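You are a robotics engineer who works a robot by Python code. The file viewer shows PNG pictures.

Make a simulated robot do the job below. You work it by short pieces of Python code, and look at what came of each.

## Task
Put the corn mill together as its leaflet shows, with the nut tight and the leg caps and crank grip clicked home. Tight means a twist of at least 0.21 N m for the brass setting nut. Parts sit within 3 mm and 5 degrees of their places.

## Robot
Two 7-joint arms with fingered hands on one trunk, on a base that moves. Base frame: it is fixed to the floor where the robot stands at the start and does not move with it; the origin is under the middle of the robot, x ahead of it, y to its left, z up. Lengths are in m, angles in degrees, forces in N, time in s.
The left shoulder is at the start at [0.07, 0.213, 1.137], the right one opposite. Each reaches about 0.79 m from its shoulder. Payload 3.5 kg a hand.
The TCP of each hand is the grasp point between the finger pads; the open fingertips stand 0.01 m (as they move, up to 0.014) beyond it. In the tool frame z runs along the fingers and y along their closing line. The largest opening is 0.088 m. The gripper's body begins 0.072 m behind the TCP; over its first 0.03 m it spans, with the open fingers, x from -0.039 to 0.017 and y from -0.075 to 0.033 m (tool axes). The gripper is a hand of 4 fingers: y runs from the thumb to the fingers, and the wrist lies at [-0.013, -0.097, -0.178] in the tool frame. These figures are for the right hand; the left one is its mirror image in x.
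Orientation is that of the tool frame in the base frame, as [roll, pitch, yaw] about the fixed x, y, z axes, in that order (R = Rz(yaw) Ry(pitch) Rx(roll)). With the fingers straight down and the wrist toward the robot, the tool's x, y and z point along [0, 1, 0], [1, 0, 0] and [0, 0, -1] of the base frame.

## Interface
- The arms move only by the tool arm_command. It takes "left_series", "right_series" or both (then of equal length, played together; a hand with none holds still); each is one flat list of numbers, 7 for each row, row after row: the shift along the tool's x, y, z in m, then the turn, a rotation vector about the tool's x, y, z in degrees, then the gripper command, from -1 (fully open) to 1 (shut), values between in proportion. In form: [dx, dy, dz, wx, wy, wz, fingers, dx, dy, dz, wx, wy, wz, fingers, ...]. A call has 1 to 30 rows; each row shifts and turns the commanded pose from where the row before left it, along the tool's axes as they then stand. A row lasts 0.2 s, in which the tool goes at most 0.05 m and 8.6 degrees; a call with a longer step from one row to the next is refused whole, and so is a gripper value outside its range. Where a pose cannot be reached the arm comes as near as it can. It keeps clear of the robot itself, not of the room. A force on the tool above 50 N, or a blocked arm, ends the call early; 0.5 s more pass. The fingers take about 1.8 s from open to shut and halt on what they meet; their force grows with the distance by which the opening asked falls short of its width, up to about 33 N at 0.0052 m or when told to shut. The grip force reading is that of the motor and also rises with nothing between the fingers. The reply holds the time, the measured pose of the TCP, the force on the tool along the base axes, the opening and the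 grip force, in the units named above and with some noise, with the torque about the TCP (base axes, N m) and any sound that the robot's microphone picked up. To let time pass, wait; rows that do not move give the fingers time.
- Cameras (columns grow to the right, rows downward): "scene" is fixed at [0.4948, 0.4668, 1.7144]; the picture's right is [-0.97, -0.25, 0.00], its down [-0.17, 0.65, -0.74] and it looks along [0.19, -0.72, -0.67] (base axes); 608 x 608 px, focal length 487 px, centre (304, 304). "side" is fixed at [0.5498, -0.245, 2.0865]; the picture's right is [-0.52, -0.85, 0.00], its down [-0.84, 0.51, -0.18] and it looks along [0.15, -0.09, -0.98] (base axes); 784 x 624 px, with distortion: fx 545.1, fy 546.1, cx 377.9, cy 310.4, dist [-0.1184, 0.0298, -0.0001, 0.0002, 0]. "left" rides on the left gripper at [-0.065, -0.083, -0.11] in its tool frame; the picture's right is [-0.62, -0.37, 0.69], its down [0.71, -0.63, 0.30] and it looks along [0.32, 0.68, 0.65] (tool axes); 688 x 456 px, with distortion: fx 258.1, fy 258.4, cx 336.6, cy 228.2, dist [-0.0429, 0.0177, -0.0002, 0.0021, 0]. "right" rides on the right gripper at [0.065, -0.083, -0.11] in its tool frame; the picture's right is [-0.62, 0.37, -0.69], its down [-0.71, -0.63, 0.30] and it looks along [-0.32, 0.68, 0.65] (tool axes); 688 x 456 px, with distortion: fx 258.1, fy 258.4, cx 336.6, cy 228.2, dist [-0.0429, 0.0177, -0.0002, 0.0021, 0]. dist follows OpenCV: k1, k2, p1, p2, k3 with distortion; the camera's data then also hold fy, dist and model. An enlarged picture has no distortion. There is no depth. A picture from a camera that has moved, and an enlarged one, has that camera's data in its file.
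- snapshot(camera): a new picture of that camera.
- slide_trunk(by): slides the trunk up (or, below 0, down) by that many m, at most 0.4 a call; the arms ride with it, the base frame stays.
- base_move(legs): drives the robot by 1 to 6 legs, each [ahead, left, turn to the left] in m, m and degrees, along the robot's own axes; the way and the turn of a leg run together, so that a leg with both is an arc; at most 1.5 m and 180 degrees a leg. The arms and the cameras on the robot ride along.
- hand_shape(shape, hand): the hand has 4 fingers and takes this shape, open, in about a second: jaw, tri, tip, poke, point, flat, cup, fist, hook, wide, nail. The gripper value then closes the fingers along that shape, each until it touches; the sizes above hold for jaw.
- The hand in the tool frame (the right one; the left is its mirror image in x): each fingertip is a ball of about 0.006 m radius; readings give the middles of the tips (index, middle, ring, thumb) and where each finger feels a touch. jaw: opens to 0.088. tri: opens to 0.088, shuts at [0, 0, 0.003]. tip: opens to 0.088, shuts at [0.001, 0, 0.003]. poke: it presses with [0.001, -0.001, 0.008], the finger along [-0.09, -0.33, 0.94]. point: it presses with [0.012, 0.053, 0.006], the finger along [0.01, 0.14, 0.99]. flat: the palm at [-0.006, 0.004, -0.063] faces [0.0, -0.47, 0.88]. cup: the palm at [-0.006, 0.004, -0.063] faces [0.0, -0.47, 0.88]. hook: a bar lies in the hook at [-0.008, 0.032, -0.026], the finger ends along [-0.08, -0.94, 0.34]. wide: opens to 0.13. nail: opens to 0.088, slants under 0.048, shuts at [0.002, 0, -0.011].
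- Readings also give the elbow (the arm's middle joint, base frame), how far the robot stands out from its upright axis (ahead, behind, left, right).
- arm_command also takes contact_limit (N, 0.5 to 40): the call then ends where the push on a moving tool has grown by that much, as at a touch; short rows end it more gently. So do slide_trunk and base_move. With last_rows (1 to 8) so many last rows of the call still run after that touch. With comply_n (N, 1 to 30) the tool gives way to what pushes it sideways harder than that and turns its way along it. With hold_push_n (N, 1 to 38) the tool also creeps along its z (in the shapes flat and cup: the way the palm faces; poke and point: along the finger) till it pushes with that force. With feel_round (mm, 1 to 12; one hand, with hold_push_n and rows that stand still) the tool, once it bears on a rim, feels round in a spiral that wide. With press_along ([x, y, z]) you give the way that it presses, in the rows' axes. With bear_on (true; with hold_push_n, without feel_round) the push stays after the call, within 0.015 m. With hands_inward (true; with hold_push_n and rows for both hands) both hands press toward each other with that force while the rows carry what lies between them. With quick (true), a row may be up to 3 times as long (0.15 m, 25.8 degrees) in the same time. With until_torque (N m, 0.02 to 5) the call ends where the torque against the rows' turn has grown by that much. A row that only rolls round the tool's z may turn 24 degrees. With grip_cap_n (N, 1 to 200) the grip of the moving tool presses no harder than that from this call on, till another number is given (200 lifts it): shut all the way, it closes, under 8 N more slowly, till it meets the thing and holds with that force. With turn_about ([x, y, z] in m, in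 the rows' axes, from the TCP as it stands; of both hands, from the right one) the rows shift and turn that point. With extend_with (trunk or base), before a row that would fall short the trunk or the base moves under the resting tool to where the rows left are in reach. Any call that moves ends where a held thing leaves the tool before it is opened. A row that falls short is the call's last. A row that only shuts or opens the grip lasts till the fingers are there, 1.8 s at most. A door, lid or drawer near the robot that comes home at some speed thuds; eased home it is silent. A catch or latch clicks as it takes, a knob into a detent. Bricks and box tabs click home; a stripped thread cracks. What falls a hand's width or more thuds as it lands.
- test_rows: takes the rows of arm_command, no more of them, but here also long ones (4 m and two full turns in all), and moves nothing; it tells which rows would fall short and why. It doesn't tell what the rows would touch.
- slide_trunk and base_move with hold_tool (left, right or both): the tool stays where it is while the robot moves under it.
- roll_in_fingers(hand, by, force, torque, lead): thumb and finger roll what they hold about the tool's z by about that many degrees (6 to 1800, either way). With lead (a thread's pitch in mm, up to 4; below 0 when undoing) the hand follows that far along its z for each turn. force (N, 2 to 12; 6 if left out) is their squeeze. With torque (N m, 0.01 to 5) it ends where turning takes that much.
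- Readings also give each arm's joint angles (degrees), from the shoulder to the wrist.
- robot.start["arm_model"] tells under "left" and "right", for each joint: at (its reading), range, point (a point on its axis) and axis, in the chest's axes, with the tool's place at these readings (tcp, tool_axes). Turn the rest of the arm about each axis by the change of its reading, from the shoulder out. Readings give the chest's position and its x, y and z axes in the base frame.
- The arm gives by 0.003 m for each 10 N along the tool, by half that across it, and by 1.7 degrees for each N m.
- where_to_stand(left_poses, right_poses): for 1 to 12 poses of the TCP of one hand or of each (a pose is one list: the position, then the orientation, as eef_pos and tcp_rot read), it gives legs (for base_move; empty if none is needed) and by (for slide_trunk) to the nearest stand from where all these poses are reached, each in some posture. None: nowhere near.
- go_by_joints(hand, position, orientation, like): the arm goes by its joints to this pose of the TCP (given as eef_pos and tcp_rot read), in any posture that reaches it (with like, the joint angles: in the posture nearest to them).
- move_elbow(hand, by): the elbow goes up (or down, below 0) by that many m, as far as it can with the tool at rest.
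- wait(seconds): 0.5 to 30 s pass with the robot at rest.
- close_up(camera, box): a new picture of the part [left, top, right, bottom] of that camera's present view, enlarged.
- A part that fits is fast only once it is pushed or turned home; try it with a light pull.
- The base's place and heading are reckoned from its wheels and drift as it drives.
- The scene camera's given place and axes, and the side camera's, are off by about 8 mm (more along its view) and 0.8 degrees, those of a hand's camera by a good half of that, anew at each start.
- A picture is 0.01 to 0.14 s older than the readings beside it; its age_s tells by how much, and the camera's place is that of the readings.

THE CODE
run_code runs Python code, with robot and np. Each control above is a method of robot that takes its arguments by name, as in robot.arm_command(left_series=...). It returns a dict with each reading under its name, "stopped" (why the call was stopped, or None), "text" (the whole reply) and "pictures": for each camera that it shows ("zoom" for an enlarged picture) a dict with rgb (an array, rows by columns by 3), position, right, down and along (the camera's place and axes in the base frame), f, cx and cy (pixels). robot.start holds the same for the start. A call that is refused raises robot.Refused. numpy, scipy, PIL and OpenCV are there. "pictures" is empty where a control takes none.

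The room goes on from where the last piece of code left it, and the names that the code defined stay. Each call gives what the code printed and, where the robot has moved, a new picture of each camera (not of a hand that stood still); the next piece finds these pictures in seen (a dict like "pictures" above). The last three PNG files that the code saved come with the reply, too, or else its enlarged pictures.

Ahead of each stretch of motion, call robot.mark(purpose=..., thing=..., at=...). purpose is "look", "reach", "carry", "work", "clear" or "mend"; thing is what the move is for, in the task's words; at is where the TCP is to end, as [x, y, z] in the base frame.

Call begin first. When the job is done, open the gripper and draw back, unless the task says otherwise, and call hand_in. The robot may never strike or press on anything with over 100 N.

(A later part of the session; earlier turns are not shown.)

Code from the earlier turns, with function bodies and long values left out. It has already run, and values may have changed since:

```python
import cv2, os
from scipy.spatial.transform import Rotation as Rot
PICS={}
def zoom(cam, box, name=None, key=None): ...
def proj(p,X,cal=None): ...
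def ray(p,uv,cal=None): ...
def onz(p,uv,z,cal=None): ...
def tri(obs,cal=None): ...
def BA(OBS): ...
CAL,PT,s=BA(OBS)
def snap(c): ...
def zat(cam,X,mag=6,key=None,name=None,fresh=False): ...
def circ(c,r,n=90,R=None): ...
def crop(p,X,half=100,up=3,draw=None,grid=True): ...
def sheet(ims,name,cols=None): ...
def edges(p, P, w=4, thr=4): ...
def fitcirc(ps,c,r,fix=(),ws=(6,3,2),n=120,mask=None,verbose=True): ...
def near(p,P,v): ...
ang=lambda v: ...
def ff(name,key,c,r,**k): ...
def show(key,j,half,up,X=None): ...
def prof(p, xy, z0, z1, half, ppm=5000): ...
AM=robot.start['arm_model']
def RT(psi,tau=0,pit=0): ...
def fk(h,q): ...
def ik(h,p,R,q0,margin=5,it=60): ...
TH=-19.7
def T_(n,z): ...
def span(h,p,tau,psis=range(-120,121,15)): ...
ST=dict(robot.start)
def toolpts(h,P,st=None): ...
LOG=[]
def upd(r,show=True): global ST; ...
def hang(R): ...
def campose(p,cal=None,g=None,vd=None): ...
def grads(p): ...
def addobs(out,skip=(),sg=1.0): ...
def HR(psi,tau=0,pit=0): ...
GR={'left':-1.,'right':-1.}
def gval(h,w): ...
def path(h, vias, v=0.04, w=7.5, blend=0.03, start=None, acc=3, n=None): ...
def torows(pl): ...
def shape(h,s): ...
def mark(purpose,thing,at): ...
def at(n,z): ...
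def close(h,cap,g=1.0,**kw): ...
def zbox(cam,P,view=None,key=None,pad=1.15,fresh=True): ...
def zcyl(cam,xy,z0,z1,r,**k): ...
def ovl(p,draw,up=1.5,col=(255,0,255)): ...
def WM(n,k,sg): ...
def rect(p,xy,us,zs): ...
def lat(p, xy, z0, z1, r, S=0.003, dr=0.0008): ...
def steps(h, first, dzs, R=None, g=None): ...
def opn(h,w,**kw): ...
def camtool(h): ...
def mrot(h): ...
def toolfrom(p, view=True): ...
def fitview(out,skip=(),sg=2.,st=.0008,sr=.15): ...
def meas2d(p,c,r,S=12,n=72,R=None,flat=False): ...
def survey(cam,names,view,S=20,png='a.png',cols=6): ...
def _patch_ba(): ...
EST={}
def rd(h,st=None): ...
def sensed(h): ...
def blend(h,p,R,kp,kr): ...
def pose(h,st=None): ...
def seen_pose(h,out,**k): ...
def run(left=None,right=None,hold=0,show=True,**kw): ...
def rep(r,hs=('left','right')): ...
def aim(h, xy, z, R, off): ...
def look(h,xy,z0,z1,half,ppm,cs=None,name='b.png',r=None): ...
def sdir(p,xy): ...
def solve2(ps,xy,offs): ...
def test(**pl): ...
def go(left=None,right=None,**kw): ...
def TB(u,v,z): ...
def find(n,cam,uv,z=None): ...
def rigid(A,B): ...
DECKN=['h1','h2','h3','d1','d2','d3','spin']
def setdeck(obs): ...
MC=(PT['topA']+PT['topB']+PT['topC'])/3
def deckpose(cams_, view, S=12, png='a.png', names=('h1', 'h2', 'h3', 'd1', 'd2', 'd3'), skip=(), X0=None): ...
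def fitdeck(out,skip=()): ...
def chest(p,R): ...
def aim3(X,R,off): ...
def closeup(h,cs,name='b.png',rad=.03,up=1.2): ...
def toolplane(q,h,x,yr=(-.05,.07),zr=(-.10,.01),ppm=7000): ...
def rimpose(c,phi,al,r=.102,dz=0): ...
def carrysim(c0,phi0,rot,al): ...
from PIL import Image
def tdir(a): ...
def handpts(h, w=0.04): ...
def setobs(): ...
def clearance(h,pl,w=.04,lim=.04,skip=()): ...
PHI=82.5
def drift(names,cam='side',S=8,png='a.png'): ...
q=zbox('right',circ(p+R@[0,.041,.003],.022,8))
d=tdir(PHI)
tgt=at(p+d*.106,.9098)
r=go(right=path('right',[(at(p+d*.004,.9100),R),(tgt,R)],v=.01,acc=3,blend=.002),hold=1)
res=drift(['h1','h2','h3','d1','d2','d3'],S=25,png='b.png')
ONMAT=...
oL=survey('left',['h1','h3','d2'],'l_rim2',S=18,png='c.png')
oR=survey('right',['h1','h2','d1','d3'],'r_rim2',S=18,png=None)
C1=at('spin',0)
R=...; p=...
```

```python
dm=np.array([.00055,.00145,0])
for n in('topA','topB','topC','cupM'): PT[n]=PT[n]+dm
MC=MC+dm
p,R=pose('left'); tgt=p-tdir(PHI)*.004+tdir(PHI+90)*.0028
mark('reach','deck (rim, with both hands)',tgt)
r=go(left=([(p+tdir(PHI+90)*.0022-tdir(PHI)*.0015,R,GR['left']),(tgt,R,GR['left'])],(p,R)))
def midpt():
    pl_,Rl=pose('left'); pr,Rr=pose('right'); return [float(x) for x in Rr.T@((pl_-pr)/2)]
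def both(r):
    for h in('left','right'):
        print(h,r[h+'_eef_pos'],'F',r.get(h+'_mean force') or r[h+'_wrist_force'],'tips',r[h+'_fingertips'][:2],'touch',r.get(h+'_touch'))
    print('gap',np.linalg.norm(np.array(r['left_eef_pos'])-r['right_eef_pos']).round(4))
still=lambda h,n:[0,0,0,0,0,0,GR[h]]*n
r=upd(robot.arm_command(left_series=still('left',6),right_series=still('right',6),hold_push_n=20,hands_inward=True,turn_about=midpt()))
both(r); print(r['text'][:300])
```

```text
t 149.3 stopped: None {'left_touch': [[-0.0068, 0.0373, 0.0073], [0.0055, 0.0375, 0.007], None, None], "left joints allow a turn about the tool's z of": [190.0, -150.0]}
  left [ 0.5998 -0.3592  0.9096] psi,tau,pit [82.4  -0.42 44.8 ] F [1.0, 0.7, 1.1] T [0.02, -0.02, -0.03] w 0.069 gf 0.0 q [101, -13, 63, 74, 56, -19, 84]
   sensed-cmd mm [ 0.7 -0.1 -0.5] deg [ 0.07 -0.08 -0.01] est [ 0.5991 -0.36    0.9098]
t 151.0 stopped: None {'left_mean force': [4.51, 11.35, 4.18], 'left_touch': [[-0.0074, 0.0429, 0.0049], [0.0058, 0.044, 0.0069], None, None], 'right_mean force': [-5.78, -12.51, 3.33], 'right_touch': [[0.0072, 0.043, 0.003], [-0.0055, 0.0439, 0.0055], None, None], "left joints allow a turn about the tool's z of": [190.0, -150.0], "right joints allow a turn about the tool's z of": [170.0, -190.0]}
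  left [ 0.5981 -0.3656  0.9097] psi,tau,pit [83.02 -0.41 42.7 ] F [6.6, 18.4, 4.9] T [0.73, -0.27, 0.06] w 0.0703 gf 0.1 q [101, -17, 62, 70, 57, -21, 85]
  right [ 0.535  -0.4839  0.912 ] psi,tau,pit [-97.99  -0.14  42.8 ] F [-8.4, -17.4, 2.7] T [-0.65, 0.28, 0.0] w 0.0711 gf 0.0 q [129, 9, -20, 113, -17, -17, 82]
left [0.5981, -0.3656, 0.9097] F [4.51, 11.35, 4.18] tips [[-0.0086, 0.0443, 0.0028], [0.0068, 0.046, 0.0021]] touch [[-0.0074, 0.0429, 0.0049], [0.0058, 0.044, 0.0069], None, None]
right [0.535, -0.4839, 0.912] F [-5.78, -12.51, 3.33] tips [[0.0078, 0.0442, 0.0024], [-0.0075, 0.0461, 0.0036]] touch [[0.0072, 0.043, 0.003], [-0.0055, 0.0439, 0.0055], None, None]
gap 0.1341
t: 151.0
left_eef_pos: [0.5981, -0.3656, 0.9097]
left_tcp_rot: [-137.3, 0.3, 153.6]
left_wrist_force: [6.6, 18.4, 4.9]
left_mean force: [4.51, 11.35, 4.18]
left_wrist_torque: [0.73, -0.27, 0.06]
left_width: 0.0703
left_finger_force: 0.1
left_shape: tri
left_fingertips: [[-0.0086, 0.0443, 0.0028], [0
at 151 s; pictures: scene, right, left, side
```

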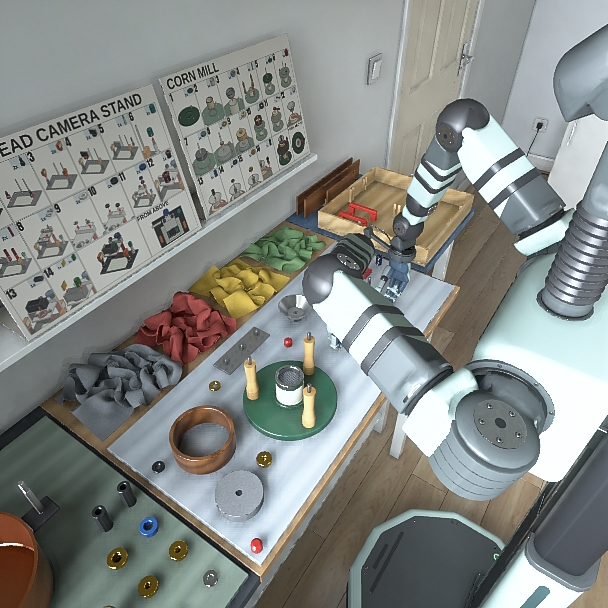

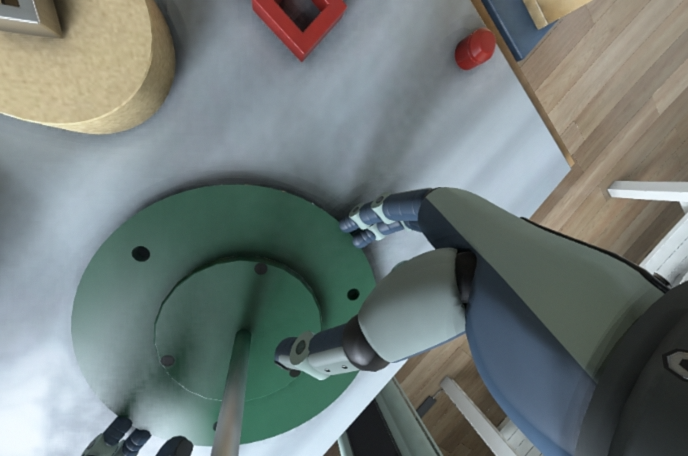

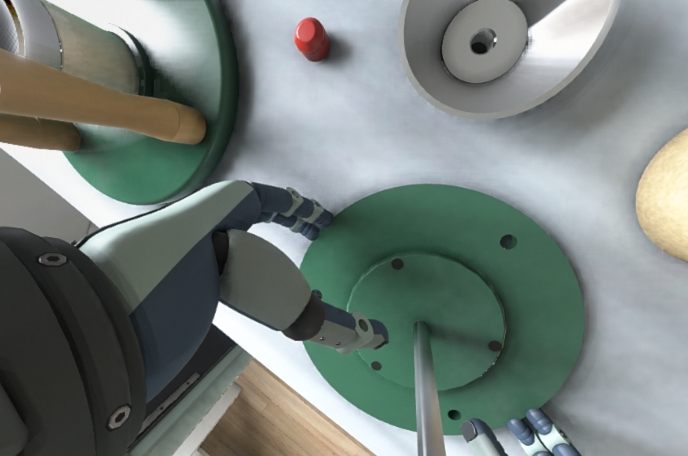

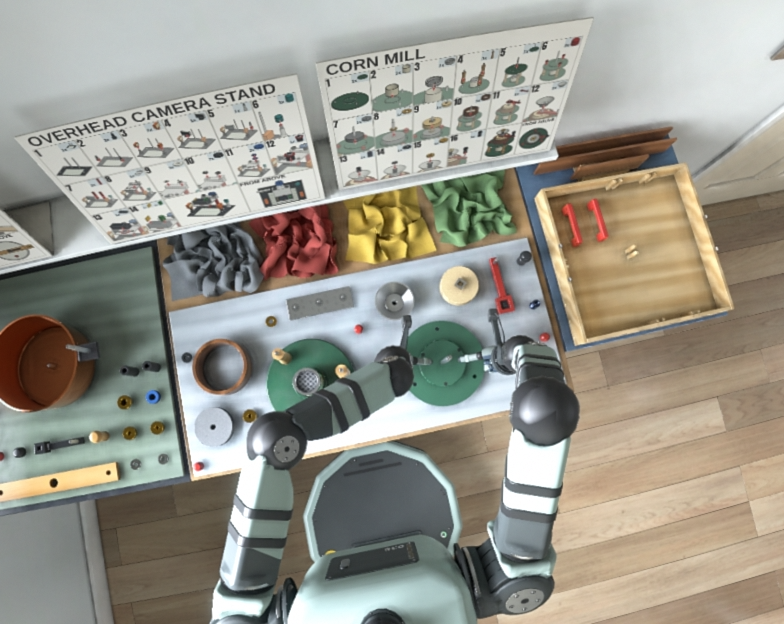

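```python
RC={h:pose(h)[1] for h in('left','right')}
def carry(ds,F=22,hold=0,show=True,dry=False,**kw):
    # ds: rows of (dx,dy,dz,rx,ry,rz) in base axes for the point between the hands
    ser={}; Rn={}
    for h in RC:
        R=RC[h]; s=[]
        for d in list(ds)+[[0]*6]*hold:
            d=np.array(d,float); s+=list(R.T@d[:3])+list(R.T@d[3:])+[GR[h]]; R=Rot.from_rotvec(d[3:],degrees=True).as_matrix()@R
        ser[h+'_series']=[float(x) for x in s]; Rn[h]=R
    mid=[float(x) for x in RC['right'].T@((rd('left')[0]-rd('right')[0])/2)]
    if dry: return ser,mid
    r=upd(robot.arm_command(**ser,hold_push_n=F,hands_inward=True,turn_about=mid,**kw),show)
    if not r['stopped']: RC.update(Rn)
    for h in RC: EST[h]=(rd(h)[0],RC[h])
    both(r); return r
mark('carry','deck',at(MC,1.03))
r=carry([[0,0,.003,0,0,0],[0,0,.004,0,0,0],[0,0,.005,0,0,0],[0,0,.004,0,0,0]],hold=3)
```

```text
t 152.9 stopped: None {'left_mean force': [9.62, 18.98, -5.61], 'left_touch': [None, [0.0044, 0.0551, 0.0076], None, None], 'right_mean force': [-9.15, -18.88, -2.44], 'right_touch': [[0.0067, 0.0372, 0.0062], [-0.0034, 0.0408, 0.0092], None, None], "left joints allow a turn about the tool's z of": [200.0, -150.0], "right joints allow a turn about the tool's z of": [160.0, -200.0]}
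  left [ 0.599  -0.3669  0.9223] psi,tau,pit [83.02 -0.27 42.3 ] F [10.3, 19.7, -5.8] T [0.7, -0.36, -0.08] w 0.0737 gf 0.1 q [103, -17, 63, 71, 58, -22, 85]
  right [ 0.5381 -0.4823  0.9246] psi,tau,pit [-98.28  -0.41  42.9 ] F [-10.5, -20.4, -2.1] T [-0.61, 0.29, -0.03] w 0.0688 gf 0.0 q [132, 8, -21, 114, -16, -18, 83]
left [0.599, -0.3669, 0.9223] F [9.62, 18.98, -5.61] tips [[-0.0076, 0.0408, 0.0038], [0.0055, 0.0529, 0.0017]] touch [None, [0.0044, 0.0551, 0.0076], None, None]
right [0.5381, -0.4823, 0.9246] F [-9.15, -18.88, -2.44] tips [[0.0079, 0.0404, 0.0033], [-0.0069, 0.0416, 0.0036]] touch [[0.0067, 0.0372, 0.0062], [-0.0034, 0.0408, 0.0092], None, None]
gap 0.1305
at 153 s; pictures: scene, right, left, side
```

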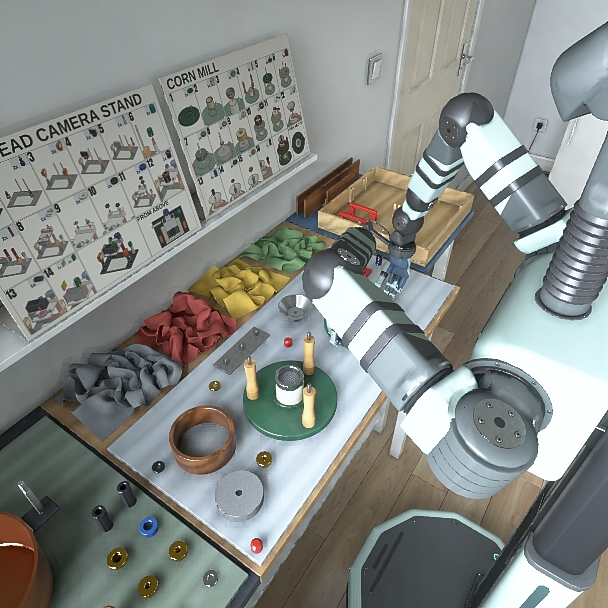

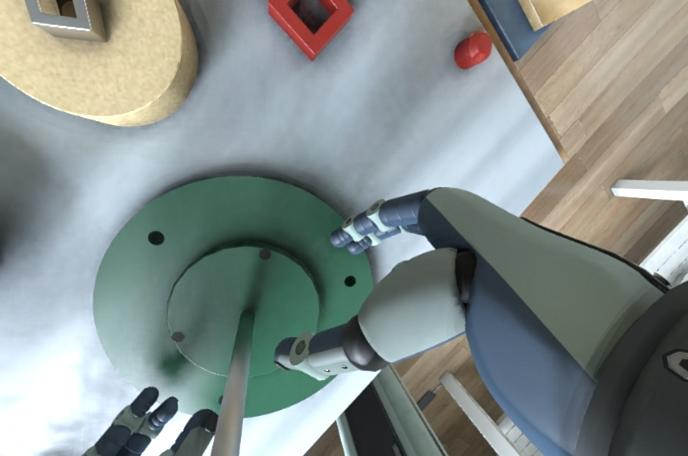

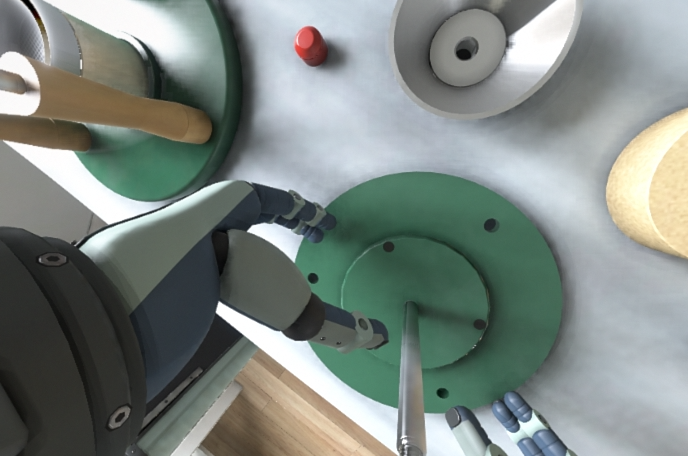

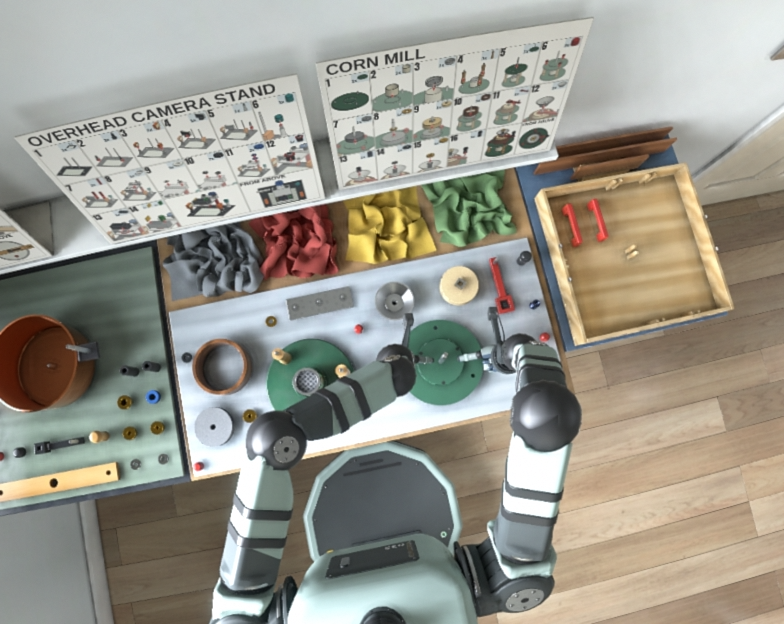

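```python
ims=[]
for h in('left','right'):
    p,R=rd(h); t=p+R@[0,.044,.003]
    for c in('left','right'):
        q=zbox(c,np.vstack([circ(t+[0,0,.008],.022,8),circ(t-[0,0,.012],.022,8)])); ims.append(q['rgb'])
sheet(ims,'a.png',2)
ims=[]
for h in('left','right'):
    p,R=rd(h); t=p+R@[0,.044,.003]
    q=zbox('scene',np.vstack([circ(t+[0,0,.008],.022,8),circ(t-[0,0,.012],.022,8)])); ims.append(q['rgb'])
sheet(ims,'b.png',2)
o=deckpose(['side','left','right'],'dk1',S=30,png='c.png')
```

```text
at 154 s; pictures: a.png, b.png, c.png
```

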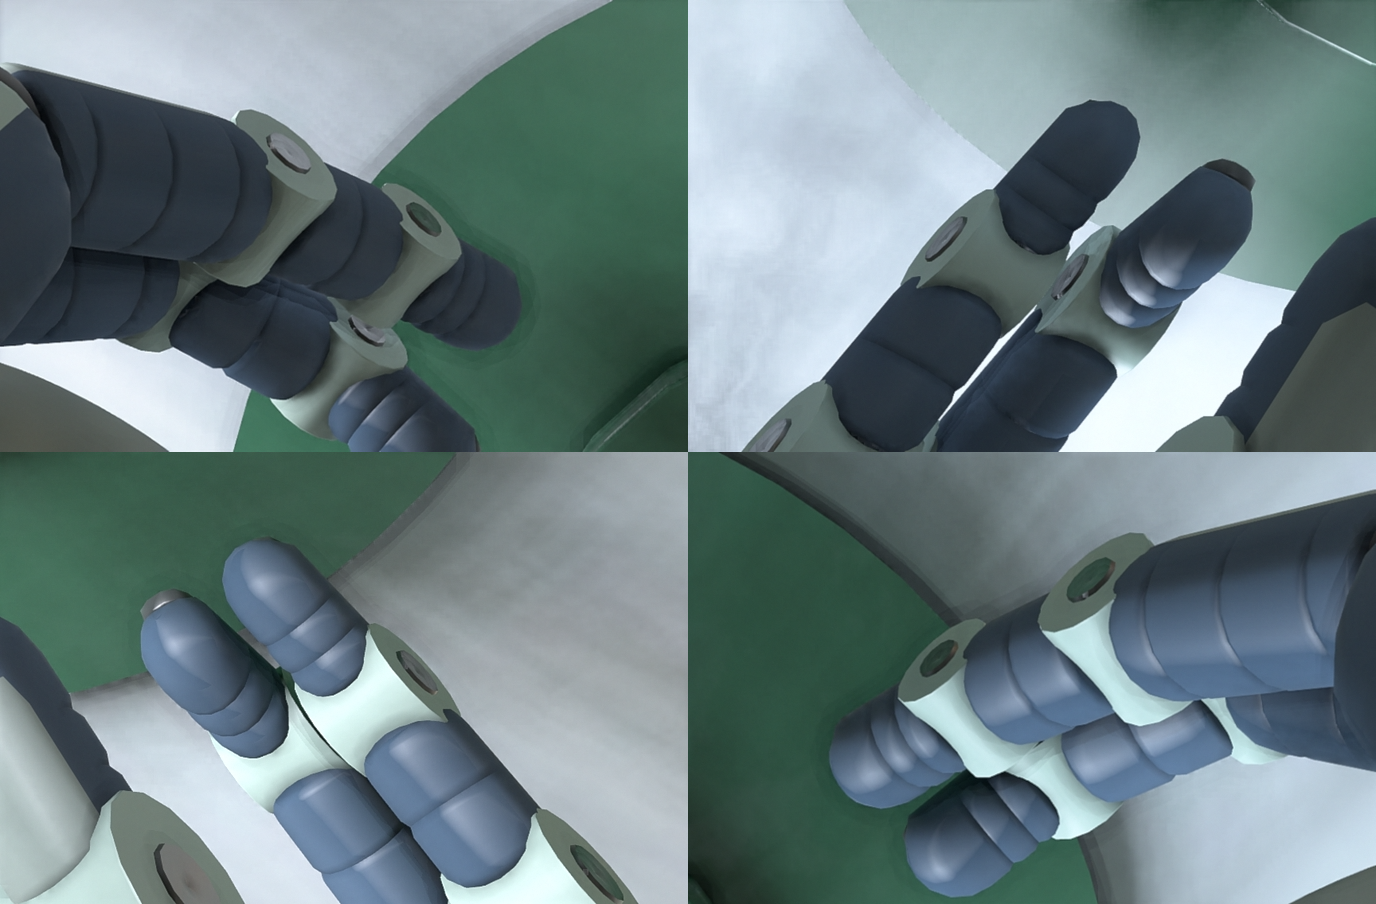

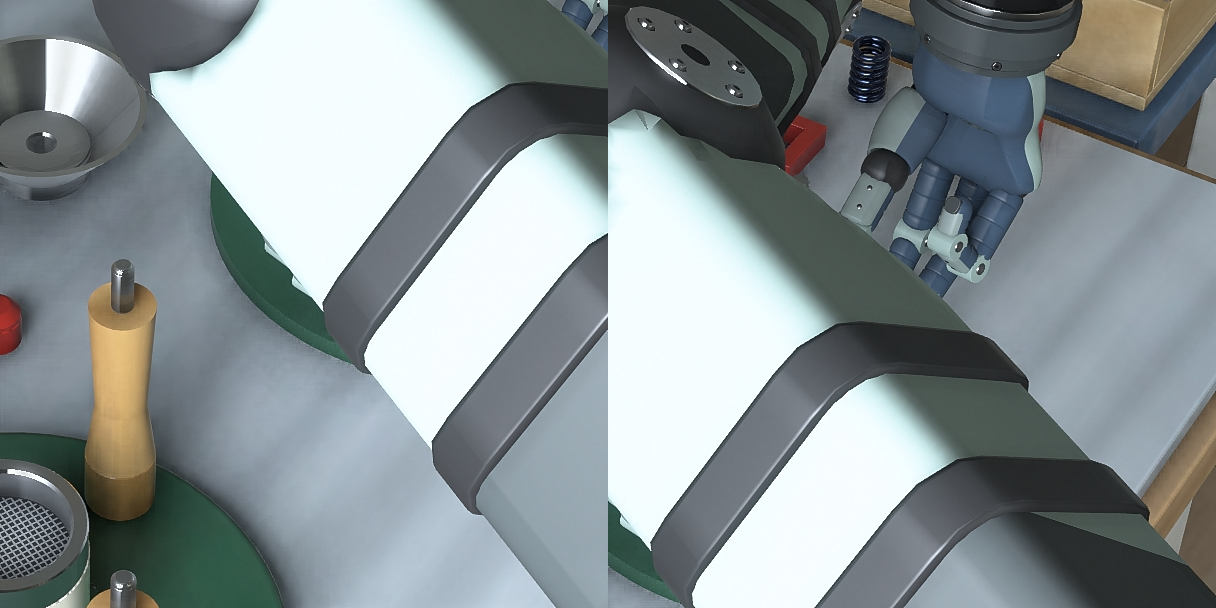

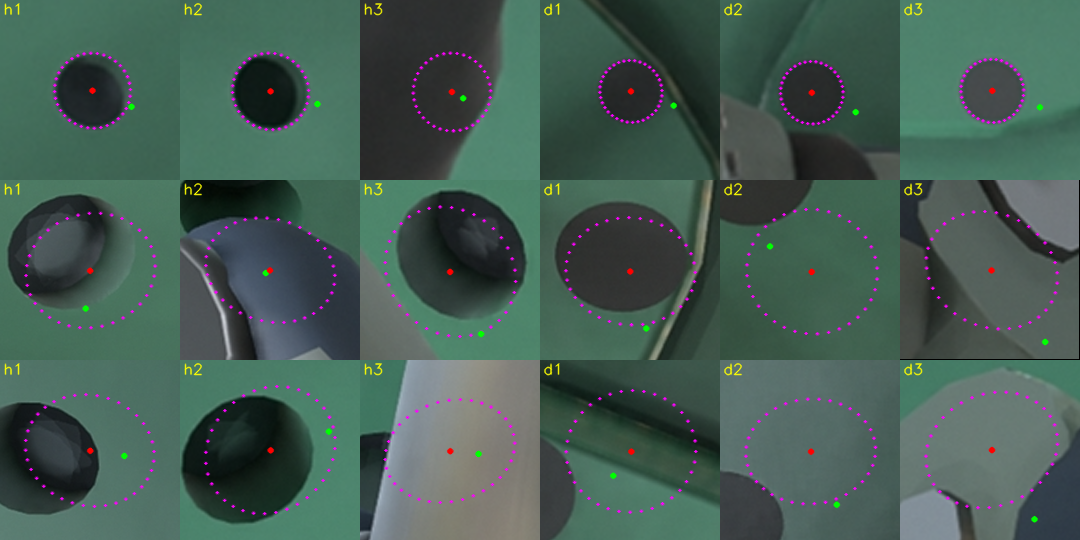

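```python
r=upd(robot.wait(seconds=.5)); both(r); print(r['text'][-600:])
import re
for i,t in enumerate(LOG):
    tt=float(re.search(r't: ([\d.]+)',t).group(1))
    if 95<tt<134:
        g=lambda k:(re.search(k+r': (.*)',t) or [0,''])[1]
        print(i,tt,g('right_shape'),g('right_eef_pos'),g('right_tcp_rot'),'F',g('right_wrist_force'),'w',g('right_width'),'gf',g('right_finger_force'),'\n     tips',g('right_fingertips'),'touch',g('right_touch'),[l[:90] for l in t.split('\n') if 'stop' in l or 'sound' in l])
```

```text
t 154.0 stopped: None {'left_mean force': [-0.05, -0.25, 0.04], 'right_mean force': [-0.42, -0.17, 0.15]}
  left [ 0.59   -0.3769  0.9256] psi,tau,pit [82.4  -0.28 44.7 ] F [-0.5, 0.2, -0.3] T [-0.02, 0.01, -0.01] w 0.0692 gf 0.0 q [102, -17, 64, 70, 57, -21, 85]
  right [ 0.5425 -0.4716  0.9258] psi,tau,pit [-97.6   -0.14  45.1 ] F [-0.4, 0.2, 0.5] T [-0.01, 0.04, 0.0] w 0.0692 gf 0.1 q [132, 9, -20, 114, -18, -18, 83]
left [0.59, -0.3769, 0.9256] F [-0.05, -0.25, 0.04] tips [[-0.0076, 0.0408, 0.0038], [0.0076, 0.0405, 0.0033]] touch None
right [0.5425, -0.4716, 0.9258] F [-0.42, -0.17, 0.15] tips [[0.0069, 0.0412, 0.0049], [-0.0066, 0.0407, 0.003]] touch None
gap 0.1059
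5]
right_wrist_torque: [-0.01, 0.04, 0.0]
right_width: 0.0692
right_finger_force: 0.1
right_shape: tri
right_fingertips: [[0.0069, 0.0412, 0.0049], [-0.0066, 0.0407, 0.003], [-0.0204, -0.006, -0.0459], [-0.0002, -0.0422, 0.0013]]
right_joint angles: [131.5, 8.8, -19.7, 114.3, -17.8, -18.3, 82.8]
right_elbow: [0.428, -0.4265, 1.3898]
trunk travel left (down, up): [-0.782, 0.058]
robot x, y, heading: [0.2343, -0.0723, -20.2]
stands out: [0.528, 0.265, 0.277, 0.379]
chest position: [0.2366, -0.0724, 1.2197]
chest axes: [[0.9392, -0.3434, -0.0034], [0.3434, 0.9392, 0.0015], [0.0026, -0.0025, 1.0]]
45 96.4 tip [0.5274, -0.5292, 1.0169] [-179.9, -0.2, 65.4] F [0.9, -1.8, -0.9] w 0.0 gf 12.9 
     tips [[0.002, 0.0008, 0.0015], [-0.0075, -0.0016, -0.0492], [-0.021, -0.0033, -0.0548], [-0.0035, 0.0012, -0.0007]] touch  ['stopped in row 6 (right hand): the held thing left the tool; the commanded pose is now the']
46 97.5 tip [0.5254, -0.5291, 1.0355] [-179.9, -0.2, 65.4] F [0.3, 0.7, 0.2] w 0.0 gf 13.4 
     tips [[0.0032, -0.001, 0.0014], [-0.0075, -0.0016, -0.0492], [-0.021, -0.0033, -0.0548], [-0.0041, 0.0022, -0.001]] touch  []
47 98.4 tri [0.5254, -0.5289, 1.0356] [-179.9, -0.2, 65.4] F [-0.4, 0.0, -0.5] w 0.0816 gf 0.0 
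     tips [[0.0067, 0.0454, 0.0039], [-0.0061, 0.0471, 0.0044], [-0.0213, -0.0057, -0.0488], [0.0002, -0.046, 0.0033]] touch  []
48 102.6 tri [0.5281, -0.5199, 0.9756] [179.3, -75.2, 40.9] F [0.7, 0.6, 0.1] w 0.0405 gf 0.0 
     tips [[0.0072, 0.0261, 0.0038], [-0.0065, 0.0261, 0.0036], [-0.0215, -0.0059, -0.046], [-0.0001, -0.0279, 0.0024]] touch  []
49 103.7 tri [0.5273, -0.519, 0.9666] [179.3, -75.2, 40.9] F [0.5, 0.2, 0.3] w 0.0287 gf 0.0 
     tips [[0.0067, 0.0205, 0.0027], [-0.0066, 0.0194, 0.0031], [-0.0212, -0.0059, -0.0469], [-0.0008, -0.0192, 0.0019]] touch  []
50 105.2 tri [0.5283, -0.5183, 0.9662] [179.9, -75.2, 40.6] F [4.4, 1.9, 0.2] w 0.0031 gf 18.1 
     tips [[0.0077, 0.0044, 0.0029], [-0.0082, 0.0083, 0.0025], [-0.02, -0.006, -0.0475], [0.0, -0.0065, 0.0019]] touch [[0.0077, 0.0047, -0.0022], [-0.0083, 0.0054, 0.001], -, [-0.0008, -0.0043, -0.0012]] []
51 107.1 tri [0.5278, -0.5202, 0.9771] [180.0, -75.2, 40.4] F [1.7, 2.1, -2.4] w 0.0001 gf 18.0 
     tips [[0.0071, 0.003, 0.0029], [-0.0065, 0.0021, 0.001], [-0.0213, -0.0044, -0.0549], [0.0007, 0.0001, 0.0004]] touch [[0.0084, 0.0066, -0.0149], -, -, -] []
52 109.1 tri [0.527, -0.5206, 0.9786] [179.6, -75.2, 40.8] F [-0.4, 0.2, 0.5] w 0.0495 gf 0.1 
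     tips [[0.0066, 0.03, 0.0023], [-0.0077, 0.0309, 0.0028], [-0.0204, -0.0067, -0.0466], [-0.0006, -0.0321, 0.0028]] touch  []
53 110.5 tri [0.4881, -0.5455, 0.9738] [174.2, -89.7, 46.2] F [1.1, -0.5, 0.0] w 0.0495 gf 0.1 
     tips [[0.0066, 0.03, 0.0023], [-0.0077, 0.0309, 0.0028], [-0.0204, -0.0062, -0.0463], [-0.0006, -0.0321, 0.0028]] touch  []
54 112.1 hook [0.4877, -0.5454, 0.974] [178.9, -89.6, 41.6] F [0.4, -0.1, 0.1] w 0.04 gf 0.1 
     tips [[0.0065, 0.0275, -0.0129], [-0.0087, 0.0332, -0.0085], [-0.0238, 0.0286, -0.0108], [0.0414, 0.0419, -0.0356]] touch  []
55 114.0 hook [0.4877, -0.5454, 0.974] [178.9, -89.6, 41.6] F [-0.3, -0.5, 0.9] w 0.0042 gf 15.3 
     tips [[0.006, 0.0019, -0.0419], [-0.0075, 0.0031, -0.0398], [-0.0226, 0.0003, -0.0444], [0.0401, 0.0412, -0.0357]] touch  []
56 115.3 hook [0.4877, -0.5454, 0.974] [178.9, -89.6, 41.6] F [-0.4, 0.6, -0.2] w 0.0 gf 33.1 
     tips [[0.0069, 0.0025, -0.0508], [-0.0077, 0.0009, -0.0497], [-0.0232, 0.0, -0.0523], [0.0325, 0.0444, -0.036]] touch  []
57 117.1 hook [0.5057, -0.5357, 0.9986] [89.4, -89.8, 131.1] F [0.0, 0.8, 0.3] w 0.0396 gf 0.1 
     tips [[0.0065, 0.0268, -0.0129], [-0.0078, 0.0306, -0.0093], [-0.0241, 0.0258, -0.0123], [0.0427, 0.0406, -0.0352]] touch  []
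58 118.9 hook [0.546, -0.4908, 0.9982] [89.8, -89.7, 130.6] F [0.2, -1.2, -0.3] w 0.0396 gf 0.0 
     tips [[0.0065, 0.0268, -0.0129], [-0.0078, 0.0306, -0.0093], [-0.0241, 0.0258, -0.0123], [0.0427, 0.0406, -0.0352]] touch  []
59 120.8 hook [0.5459, -0.4911, 0.9982] [117.2, -89.8, 103.3] F [0.3, -0.4, 0.0] w 0.0022 gf 32.5 
     tips [[0.006, 0.0017, -0.0444], [-0.0083, 0.0019, -0.0428], [-0.0226, 0.0003, -0.0454], [0.0375, 0.0432, -0.035]] touch  []
60 121.9 hook [0.5457, -0.4921, 0.9987] [90.9, -89.7, 129.8] F [4.4, -3.2, 0.3] w 0.0 gf 32.6 
     tips [[0.0073, 0.0006, -0.0515], [-0.008, 0.0, -0.0517], [-0.0228, 0.0004, -0.0521], [0.0311, 0.0449, -0.0372]] touch [[0.0078, 0.0141, -0.0458], [-0.0082, 0.0142, -0.0449], [-0.0241, 0.015, -0.0463], -] []
61 123.8 hook [0.5465, -0.4927, 1.0103] [59.2, -89.5, 161.4] F [4.0, -1.8, -1.5] w 0.0 gf 33.0 
     tips [[0.0076, 0.0002, -0.0551], [-0.0072, -0.0017, -0.0578], [-0.0226, -0.0033, -0.0578], [0.0311, 0.0449, -0.0372]] touch [[0.0062, 0.0028, -0.0494], -, [-0.0235, 0.0102, -0.0463], -] []
62 125.7 hook [0.5428, -0.4867, 1.0111] [86.8, -89.7, 133.5] F [0.9, 0.2, 0.4] w 0.04 gf 0.0 
     tips [[0.0076, 0.027, -0.0143], [-0.0076, 0.0308, -0.0077], [-0.0231, 0.0259, -0.0123], [0.0423, 0.0404, -0.0349]] touch  []
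63 127.6 hook [0.4995, -0.539, 0.9694] [67.7, -89.7, 152.6] F [-0.2, -0.5, -0.4] w 0.04 gf 0.1 
     tips [[0.0076, 0.027, -0.0143], [-0.0076, 0.0308, -0.0077], [-0.0231, 0.0259, -0.0123], [0.0423, 0.0404, -0.0349]] touch  []
64 128.5 tri [0.4999, -0.5373, 0.9707] [86.8, -89.7, 133.5] F [-0.3, -0.1, -0.1] w 0.0832 gf 0.1 
     tips [[0.0068, 0.0487, 0.0018], [-0.0064, 0.0488, 0.0035], [-0.0212, -0.006, -0.0428], [0.0067, -0.0457, 0.0021]] touch  []
65 130.2 tri [0.509, -0.5287, 0.9694] [-49.9, -89.9, -90.1] F [-0.1, 0.1, -0.9] w 0.0266 gf 0.0 
     tips [[0.0073, 0.0176, 0.0027], [-0.007, 0.0183, 0.003], [-0.0211, -0.0061, -0.0472], [-0.0001, -0.0176, 0.002]] touch  []
66 131.9 tri [0.5063, -0.5314, 0.9684] [-49.9, -89.9, -90.1] F [-1.4, -2.4, 0.3] w 0.0039 gf 26.4 
     tips [[0.007, 0.0035, 0.0012], [-0.0072, 0.002, 0.0], [-0.0217, -0.0053, -0.0511], [-0.0003, 0.0024, -0.002]] touch  []
67 133.4 tri [0.4864, -0.5486, 0.9745] [-178.8, -80.2, 32.7] F [0.7, -0.2, -0.3] w 0.0371 gf 0.1 
     tips [[0.0068, 0.0249, 0.0025], [-0.0066, 0.025, 0.0026], [-0.0204, -0.006, -0.0459], [0.0, -0.0263, 0.0021]] touch  []
at 154 s; pictures: scene, right, left, side
```

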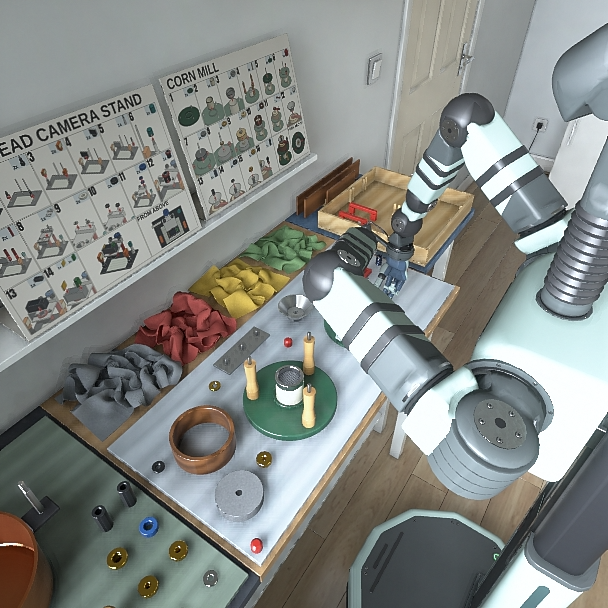

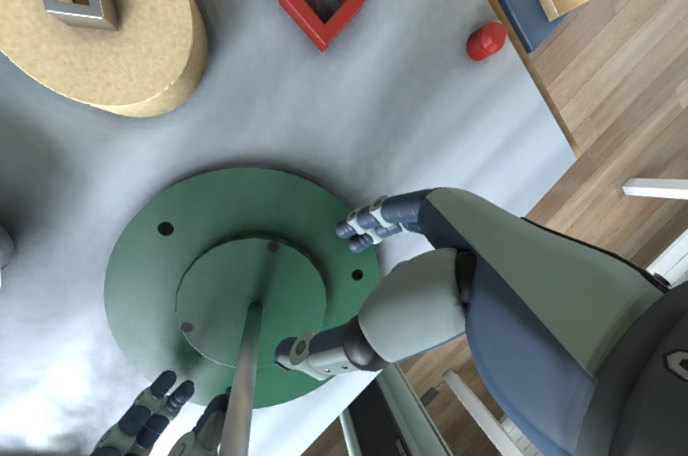

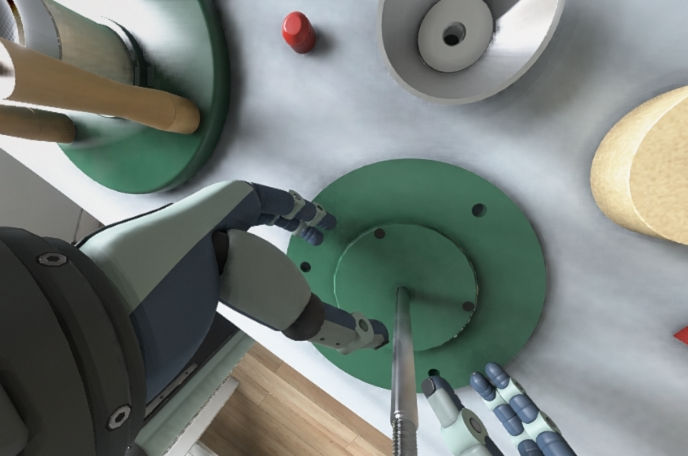

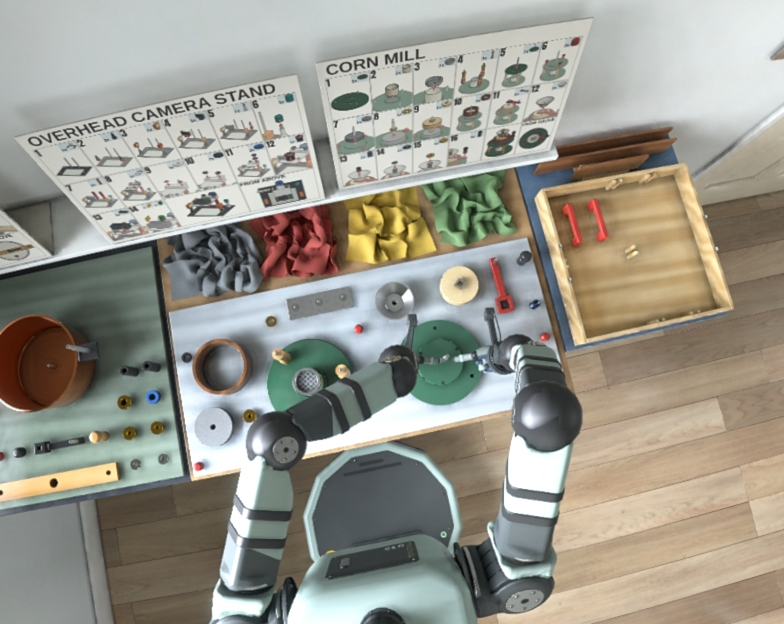

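```python
for i,t in enumerate(LOG):
    tt=float(re.search(r't: ([\d.]+)',t).group(1))
    if 80<tt<97:
        g=lambda k:(re.search(k+r': (.*)',t) or [0,''])[1]
        print(i,tt,g('right_shape'),g('right_eef_pos'),g('right_tcp_rot'),'F',g('right_wrist_force'),'w',g('right_width'),'gf',g('right_finger_force'),'\n     tips',g('right_fingertips'),'touch',g('right_touch'),[l[:90] for l in t.split('\n') if 'stop' in l or 'sound' in l])
for h in RC: EST[h]=rd(h)
for n in DECKN: PT[n]=PT[n]+tdir(PHI)*.0055
res=drift(['h1','h2','d1','d3'],S=16,png='c.png'); setdeck(res)
ims=[]
for h,c in(('left','right'),('right','left')):
    p,R=rd(h); q=zbox(c,[p+R@np.array(x) for x in([0,.06,0],[0,-.05,0],[0,.04,-.06],[0,-.05,-.05])]); ims.append(cv2.resize(q['rgb'],None,fx=1.4,fy=1.4))
sheet(ims,'a.png',2)
res=drift(['runnerT','stoneT','hoopO','cap2','bwashO'],S=8,png=None)
```

```text
36 81.5 tri [0.4993, -0.5223, 1.0206] [179.7, 0.1, 65.7] F [0.3, 0.2, -0.6] w 0.0298 gf 0.1 
     tips [[0.0071, 0.0215, 0.0035], [-0.0072, 0.021, 0.0021], [-0.0211, -0.007, -0.0468], [-0.0002, -0.0217, 0.0022]] touch  []
37 82.8 tri [0.4973, -0.5196, 0.9858] [-180.0, 0.1, 65.2] F [-3.1, 1.2, -2.0] w 0.0151 gf 0.1 
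     tips [[0.0061, 0.0092, 0.0022], [-0.0065, 0.0092, -0.0001], [-0.0209, -0.006, -0.0487], [0.0009, -0.007, 0.0008]] touch [[0.0036, 0.0055, 0.0022], [-0.0038, 0.006, 0.0013], -, [0.0003, -0.0029, 0.0006]] []
38 84.1 tri [0.4966, -0.5206, 0.9852] [-180.0, 0.1, 65.1] F [-4.3, 2.8, -0.4] w 0.0033 gf 26.3 
     tips [[0.0062, -0.0002, 0.0007], [-0.0085, -0.0051, -0.0041], [-0.0205, -0.0062, -0.0506], [0.0017, 0.0071, -0.005]] touch [[0.0047, 0.0131, -0.0175], -, -, -] []
39 85.2 tri [0.4971, -0.5196, 0.9885] [179.6, 0.2, 65.1] F [-3.1, 1.3, 6.3] w 0.0003 gf 22.4 
     tips [[0.0051, -0.0011, -0.0003], [-0.0082, -0.0062, -0.0046], [-0.0211, -0.0029, -0.0557], [-0.0006, 0.0096, -0.0051]] touch [[0.0044, 0.0186, -0.0273], [-0.0036, 0.0139, -0.014], -, -] ['stopped in row 3 (right hand): the force on the tool changed by as much as was asked; the ']
40 86.7 tri [0.4889, -0.5161, 0.9867] [179.7, 0.2, 64.9] F [-5.2, 0.5, 0.8] w 0.0061 gf 0.1 
     tips [[0.0086, 0.0178, 0.0052], [-0.0073, 0.0187, 0.0073], [-0.0215, -0.006, -0.0469], [-0.0001, -0.008, 0.0014]] touch [[0.0058, 0.031, -0.0284], [-0.0015, 0.0319, -0.0042], -, -] []
41 89.7 tri [0.4844, -0.5109, 1.0426] [179.9, 0.2, 65.1] F [0.0, 0.2, 0.5] w 0.0071 gf 0.1 
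     tips [[0.0063, 0.009, 0.0029], [-0.0068, 0.0094, 0.0031], [-0.0215, -0.006, -0.0469], [0.0001, -0.01, 0.0026]] touch  []
42 90.6 tip [0.4847, -0.5107, 1.0424] [179.8, 0.2, 65.1] F [0.0, 0.0, 0.6] w 0.0757 gf 0.1 
     tips [[0.0007, 0.0475, 0.0018], [-0.0069, -0.0036, -0.0363], [-0.0215, -0.006, -0.0469], [-0.0004, -0.0489, 0.0025]] touch  []
43 93.0 tip [0.5257, -0.527, 1.0023] [-179.8, -0.2, 65.6] F [-0.7, -1.6, -0.2] w 0.0277 gf 0.0 
     tips [[-0.0001, 0.02, 0.0041], [-0.0077, -0.0036, -0.0401], [-0.021, -0.0061, -0.0463], [-0.0005, -0.0206, 0.0033]] touch  []
44 94.7 tip [0.5254, -0.5274, 1.0019] [-179.8, -0.2, 65.6] F [-1.8, -0.2, 0.1] w 0.0018 gf 6.2 
     tips [[0.0038, 0.0073, 0.0041], [-0.0073, -0.0032, -0.0442], [-0.0211, -0.0062, -0.0501], [0.0, -0.0077, 0.0034]] touch [[0.0021, 0.0037, 0.0047], -, -, [0.0016, -0.0036, 0.0024]] []
45 96.4 tip [0.5274, -0.5292, 1.0169] [-179.9, -0.2, 65.4] F [0.9, -1.8, -0.9] w 0.0 gf 12.9 
     tips [[0.002, 0.0008, 0.0015], [-0.0075, -0.0016, -0.0492], [-0.021, -0.0033, -0.0548], [-0.0035, 0.0012, -0.0007]] touch  ['stopped in row 6 (right hand): the held thing left the tool; the commanded pose is now the']
h1 [ 1.9 -1.8]; h2 [ 1.7 -0.8]; d1 [ 1.8 -1.2]; d3 [ 2.3 -1. ]; 
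deck [ 0.5702 -0.4215  1.0175] h1 at -24.83 [[0.0, 0.0], [0.1, 0.0], [-0.0, -0.1], [-0.1, 0.1]]
runnerT [-0.2 -0.1]; stoneT [ 0.3 -0.1]; hoopO [0. 0.]; cap2 [0.2 0.1]; bwashO [ 0.1 -0. ];
at 154 s; pictures: c.png, a.png
```

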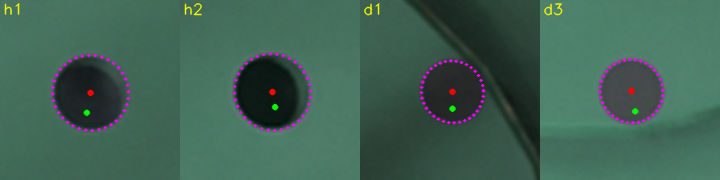

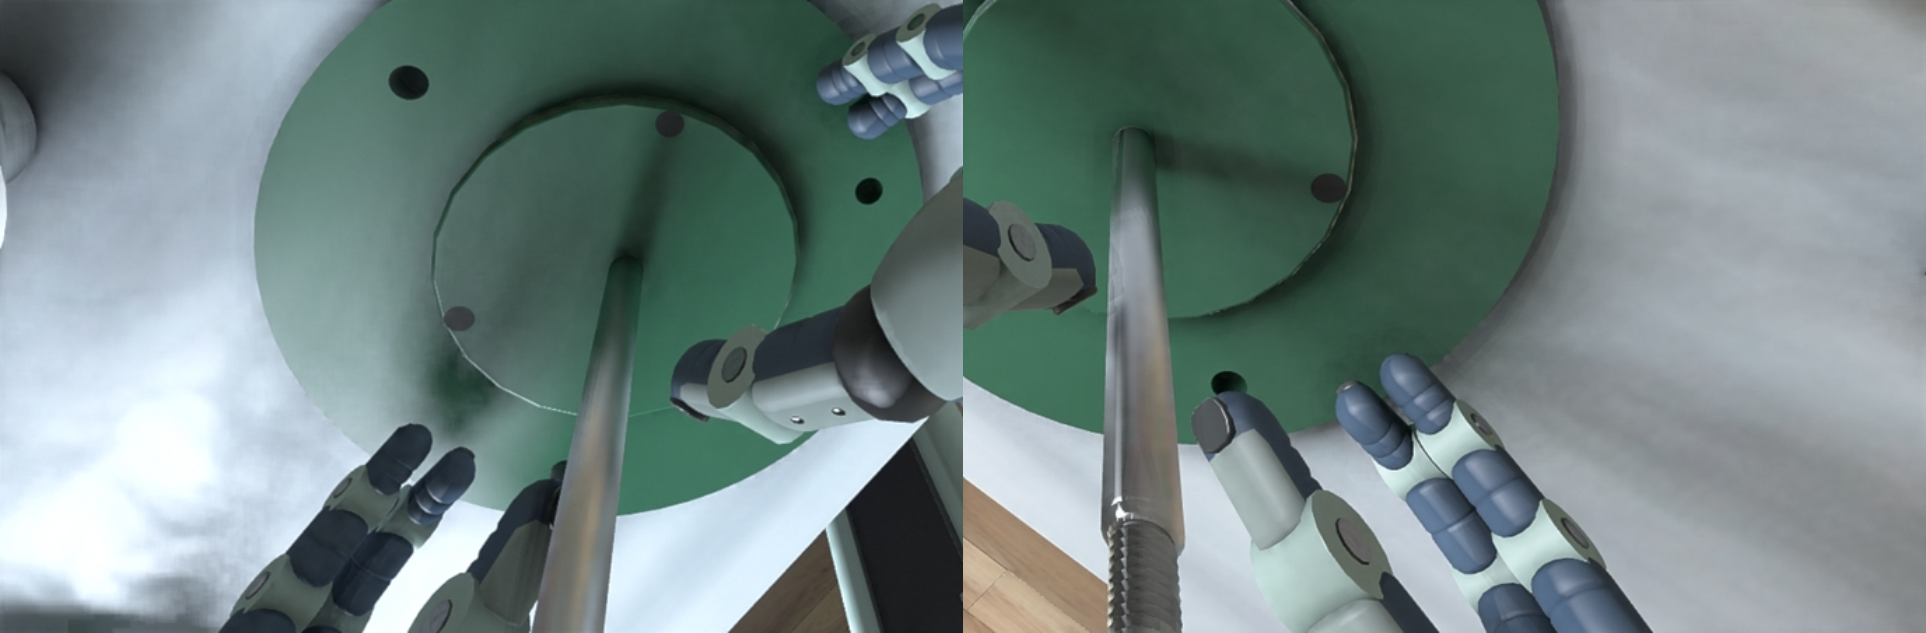

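```python
print(AM['left']['range'])
C1=at('spin',0); ZM=.8722; RD=.0945
print('legC dist',np.linalg.norm((PT['topC']-C1)[:2]),'dir',ang(PT['topC']-C1)-TH, 'mill',ang(MC-C1)-TH)
def tippose(h,c,phi,al,tipr,tipz,FT,TT):
    # hand at direction phi from c; middle fingertip (tool FT) at radius tipr and height tipz; the line thumb (tool TT) -> middle fingertip is radial
    R=HR(phi,0,al); v=R@(FT-TT); dpsi=(phi+TH-ang(v)+180)%360-180; R=HR(phi+dpsi,0,al)
    return at(c+tdir(phi)*tipr,tipz)-R@FT,R
FTw={'right':np.array([-.009,.072,-.011]),'left':np.array([.009,.072,-.011])}; TTw={h:np.array([0,-.071,-.012]) for h in FTw}
for sh in(0,.01,.02):
  for phi in(82.5,88):
    c=C1+tdir(phi)*sh
    P=[tippose('left',c,phi,38,.130,.886,FTw['left'],TTw['left']),tippose('left',c,phi,38,.120,.879,FTw['left'],TTw['left']),tippose('left',c,phi,46,.083,.879,FTw['left'],TTw['left'])]
    pl=([(p,R,GR['left']) for p,R in P],pose('left')); q=np.array(ST['left_joint angles']); qs=[]
    for p,R in P:
        q,ok=ik('left',*chest(p,R),q,margin=4); qs.append((int(ok),q.round().astype(int).tolist()))
    print(sh,phi,test(left=pl),qs,clearance('left',pl,w=.13,skip=('spin',)))
```

```text
[[-66.0, 170.0], [-23.0, 147.0], [-147.0, 147.0], [2.0, 144.0], [-84.0, 84.0], [-115.0, 115.0], [-172.0, 172.0]]
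legC dist 0.2137611101832096 dir 85.00223024377216 mill 87.4192564860406
0 82.5 True [(0, [92, -19, 79, 55, 80, -8, 63]), (0, [89, -19, 81, 54, 80, -4, 62]), (0, [90, -19, 81, 55, 73, -9, 63])] {}
0 88 True [(1, [93, -19, 77, 58, 79, -10, 71]), (0, [90, -19, 81, 57, 80, -5, 70]), (0, [89, -19, 82, 56, 74, -7, 69])] {}
0.01 82.5 True [(1, [101, -19, 64, 63, 66, -22, 73]), (0, [90, -19, 80, 54, 80, -7, 62]), (0, [90, -19, 80, 54, 74, -10, 62])] {'topC': (0.035, 1, 14), 'base': (0.033, 1, 5)}
0.01 88 True [(1, [104, -19, 61, 69, 61, -24, 85]), (0, [91, -19, 79, 57, 80, -7, 70]), (1, [89, -18, 82, 57, 75, -7, 69])] {'topC': (0.036, 1, 14), 'base': (0.031, 1, 5)}
0.02 82.5 True [(1, [104, -18, 58, 68, 59, -26, 78]), (1, [99, -19, 65, 62, 67, -20, 72]), (1, [97, -17, 68, 62, 63, -20, 71])] {'topC': (0.025, 1, 14), 'base': (0.023, 1, 5)}
0.02 88 True [(1, [104, -17, 61, 72, 61, -23, 85]), (1, [103, -19, 60, 68, 61, -23, 84]), (1, [101, -17, 63, 68, 56, -22, 84])] {'topC': (0.026, 1, 14), 'base': (0.021, 1, 5)}
at 154 s; pictures: scene, side
```

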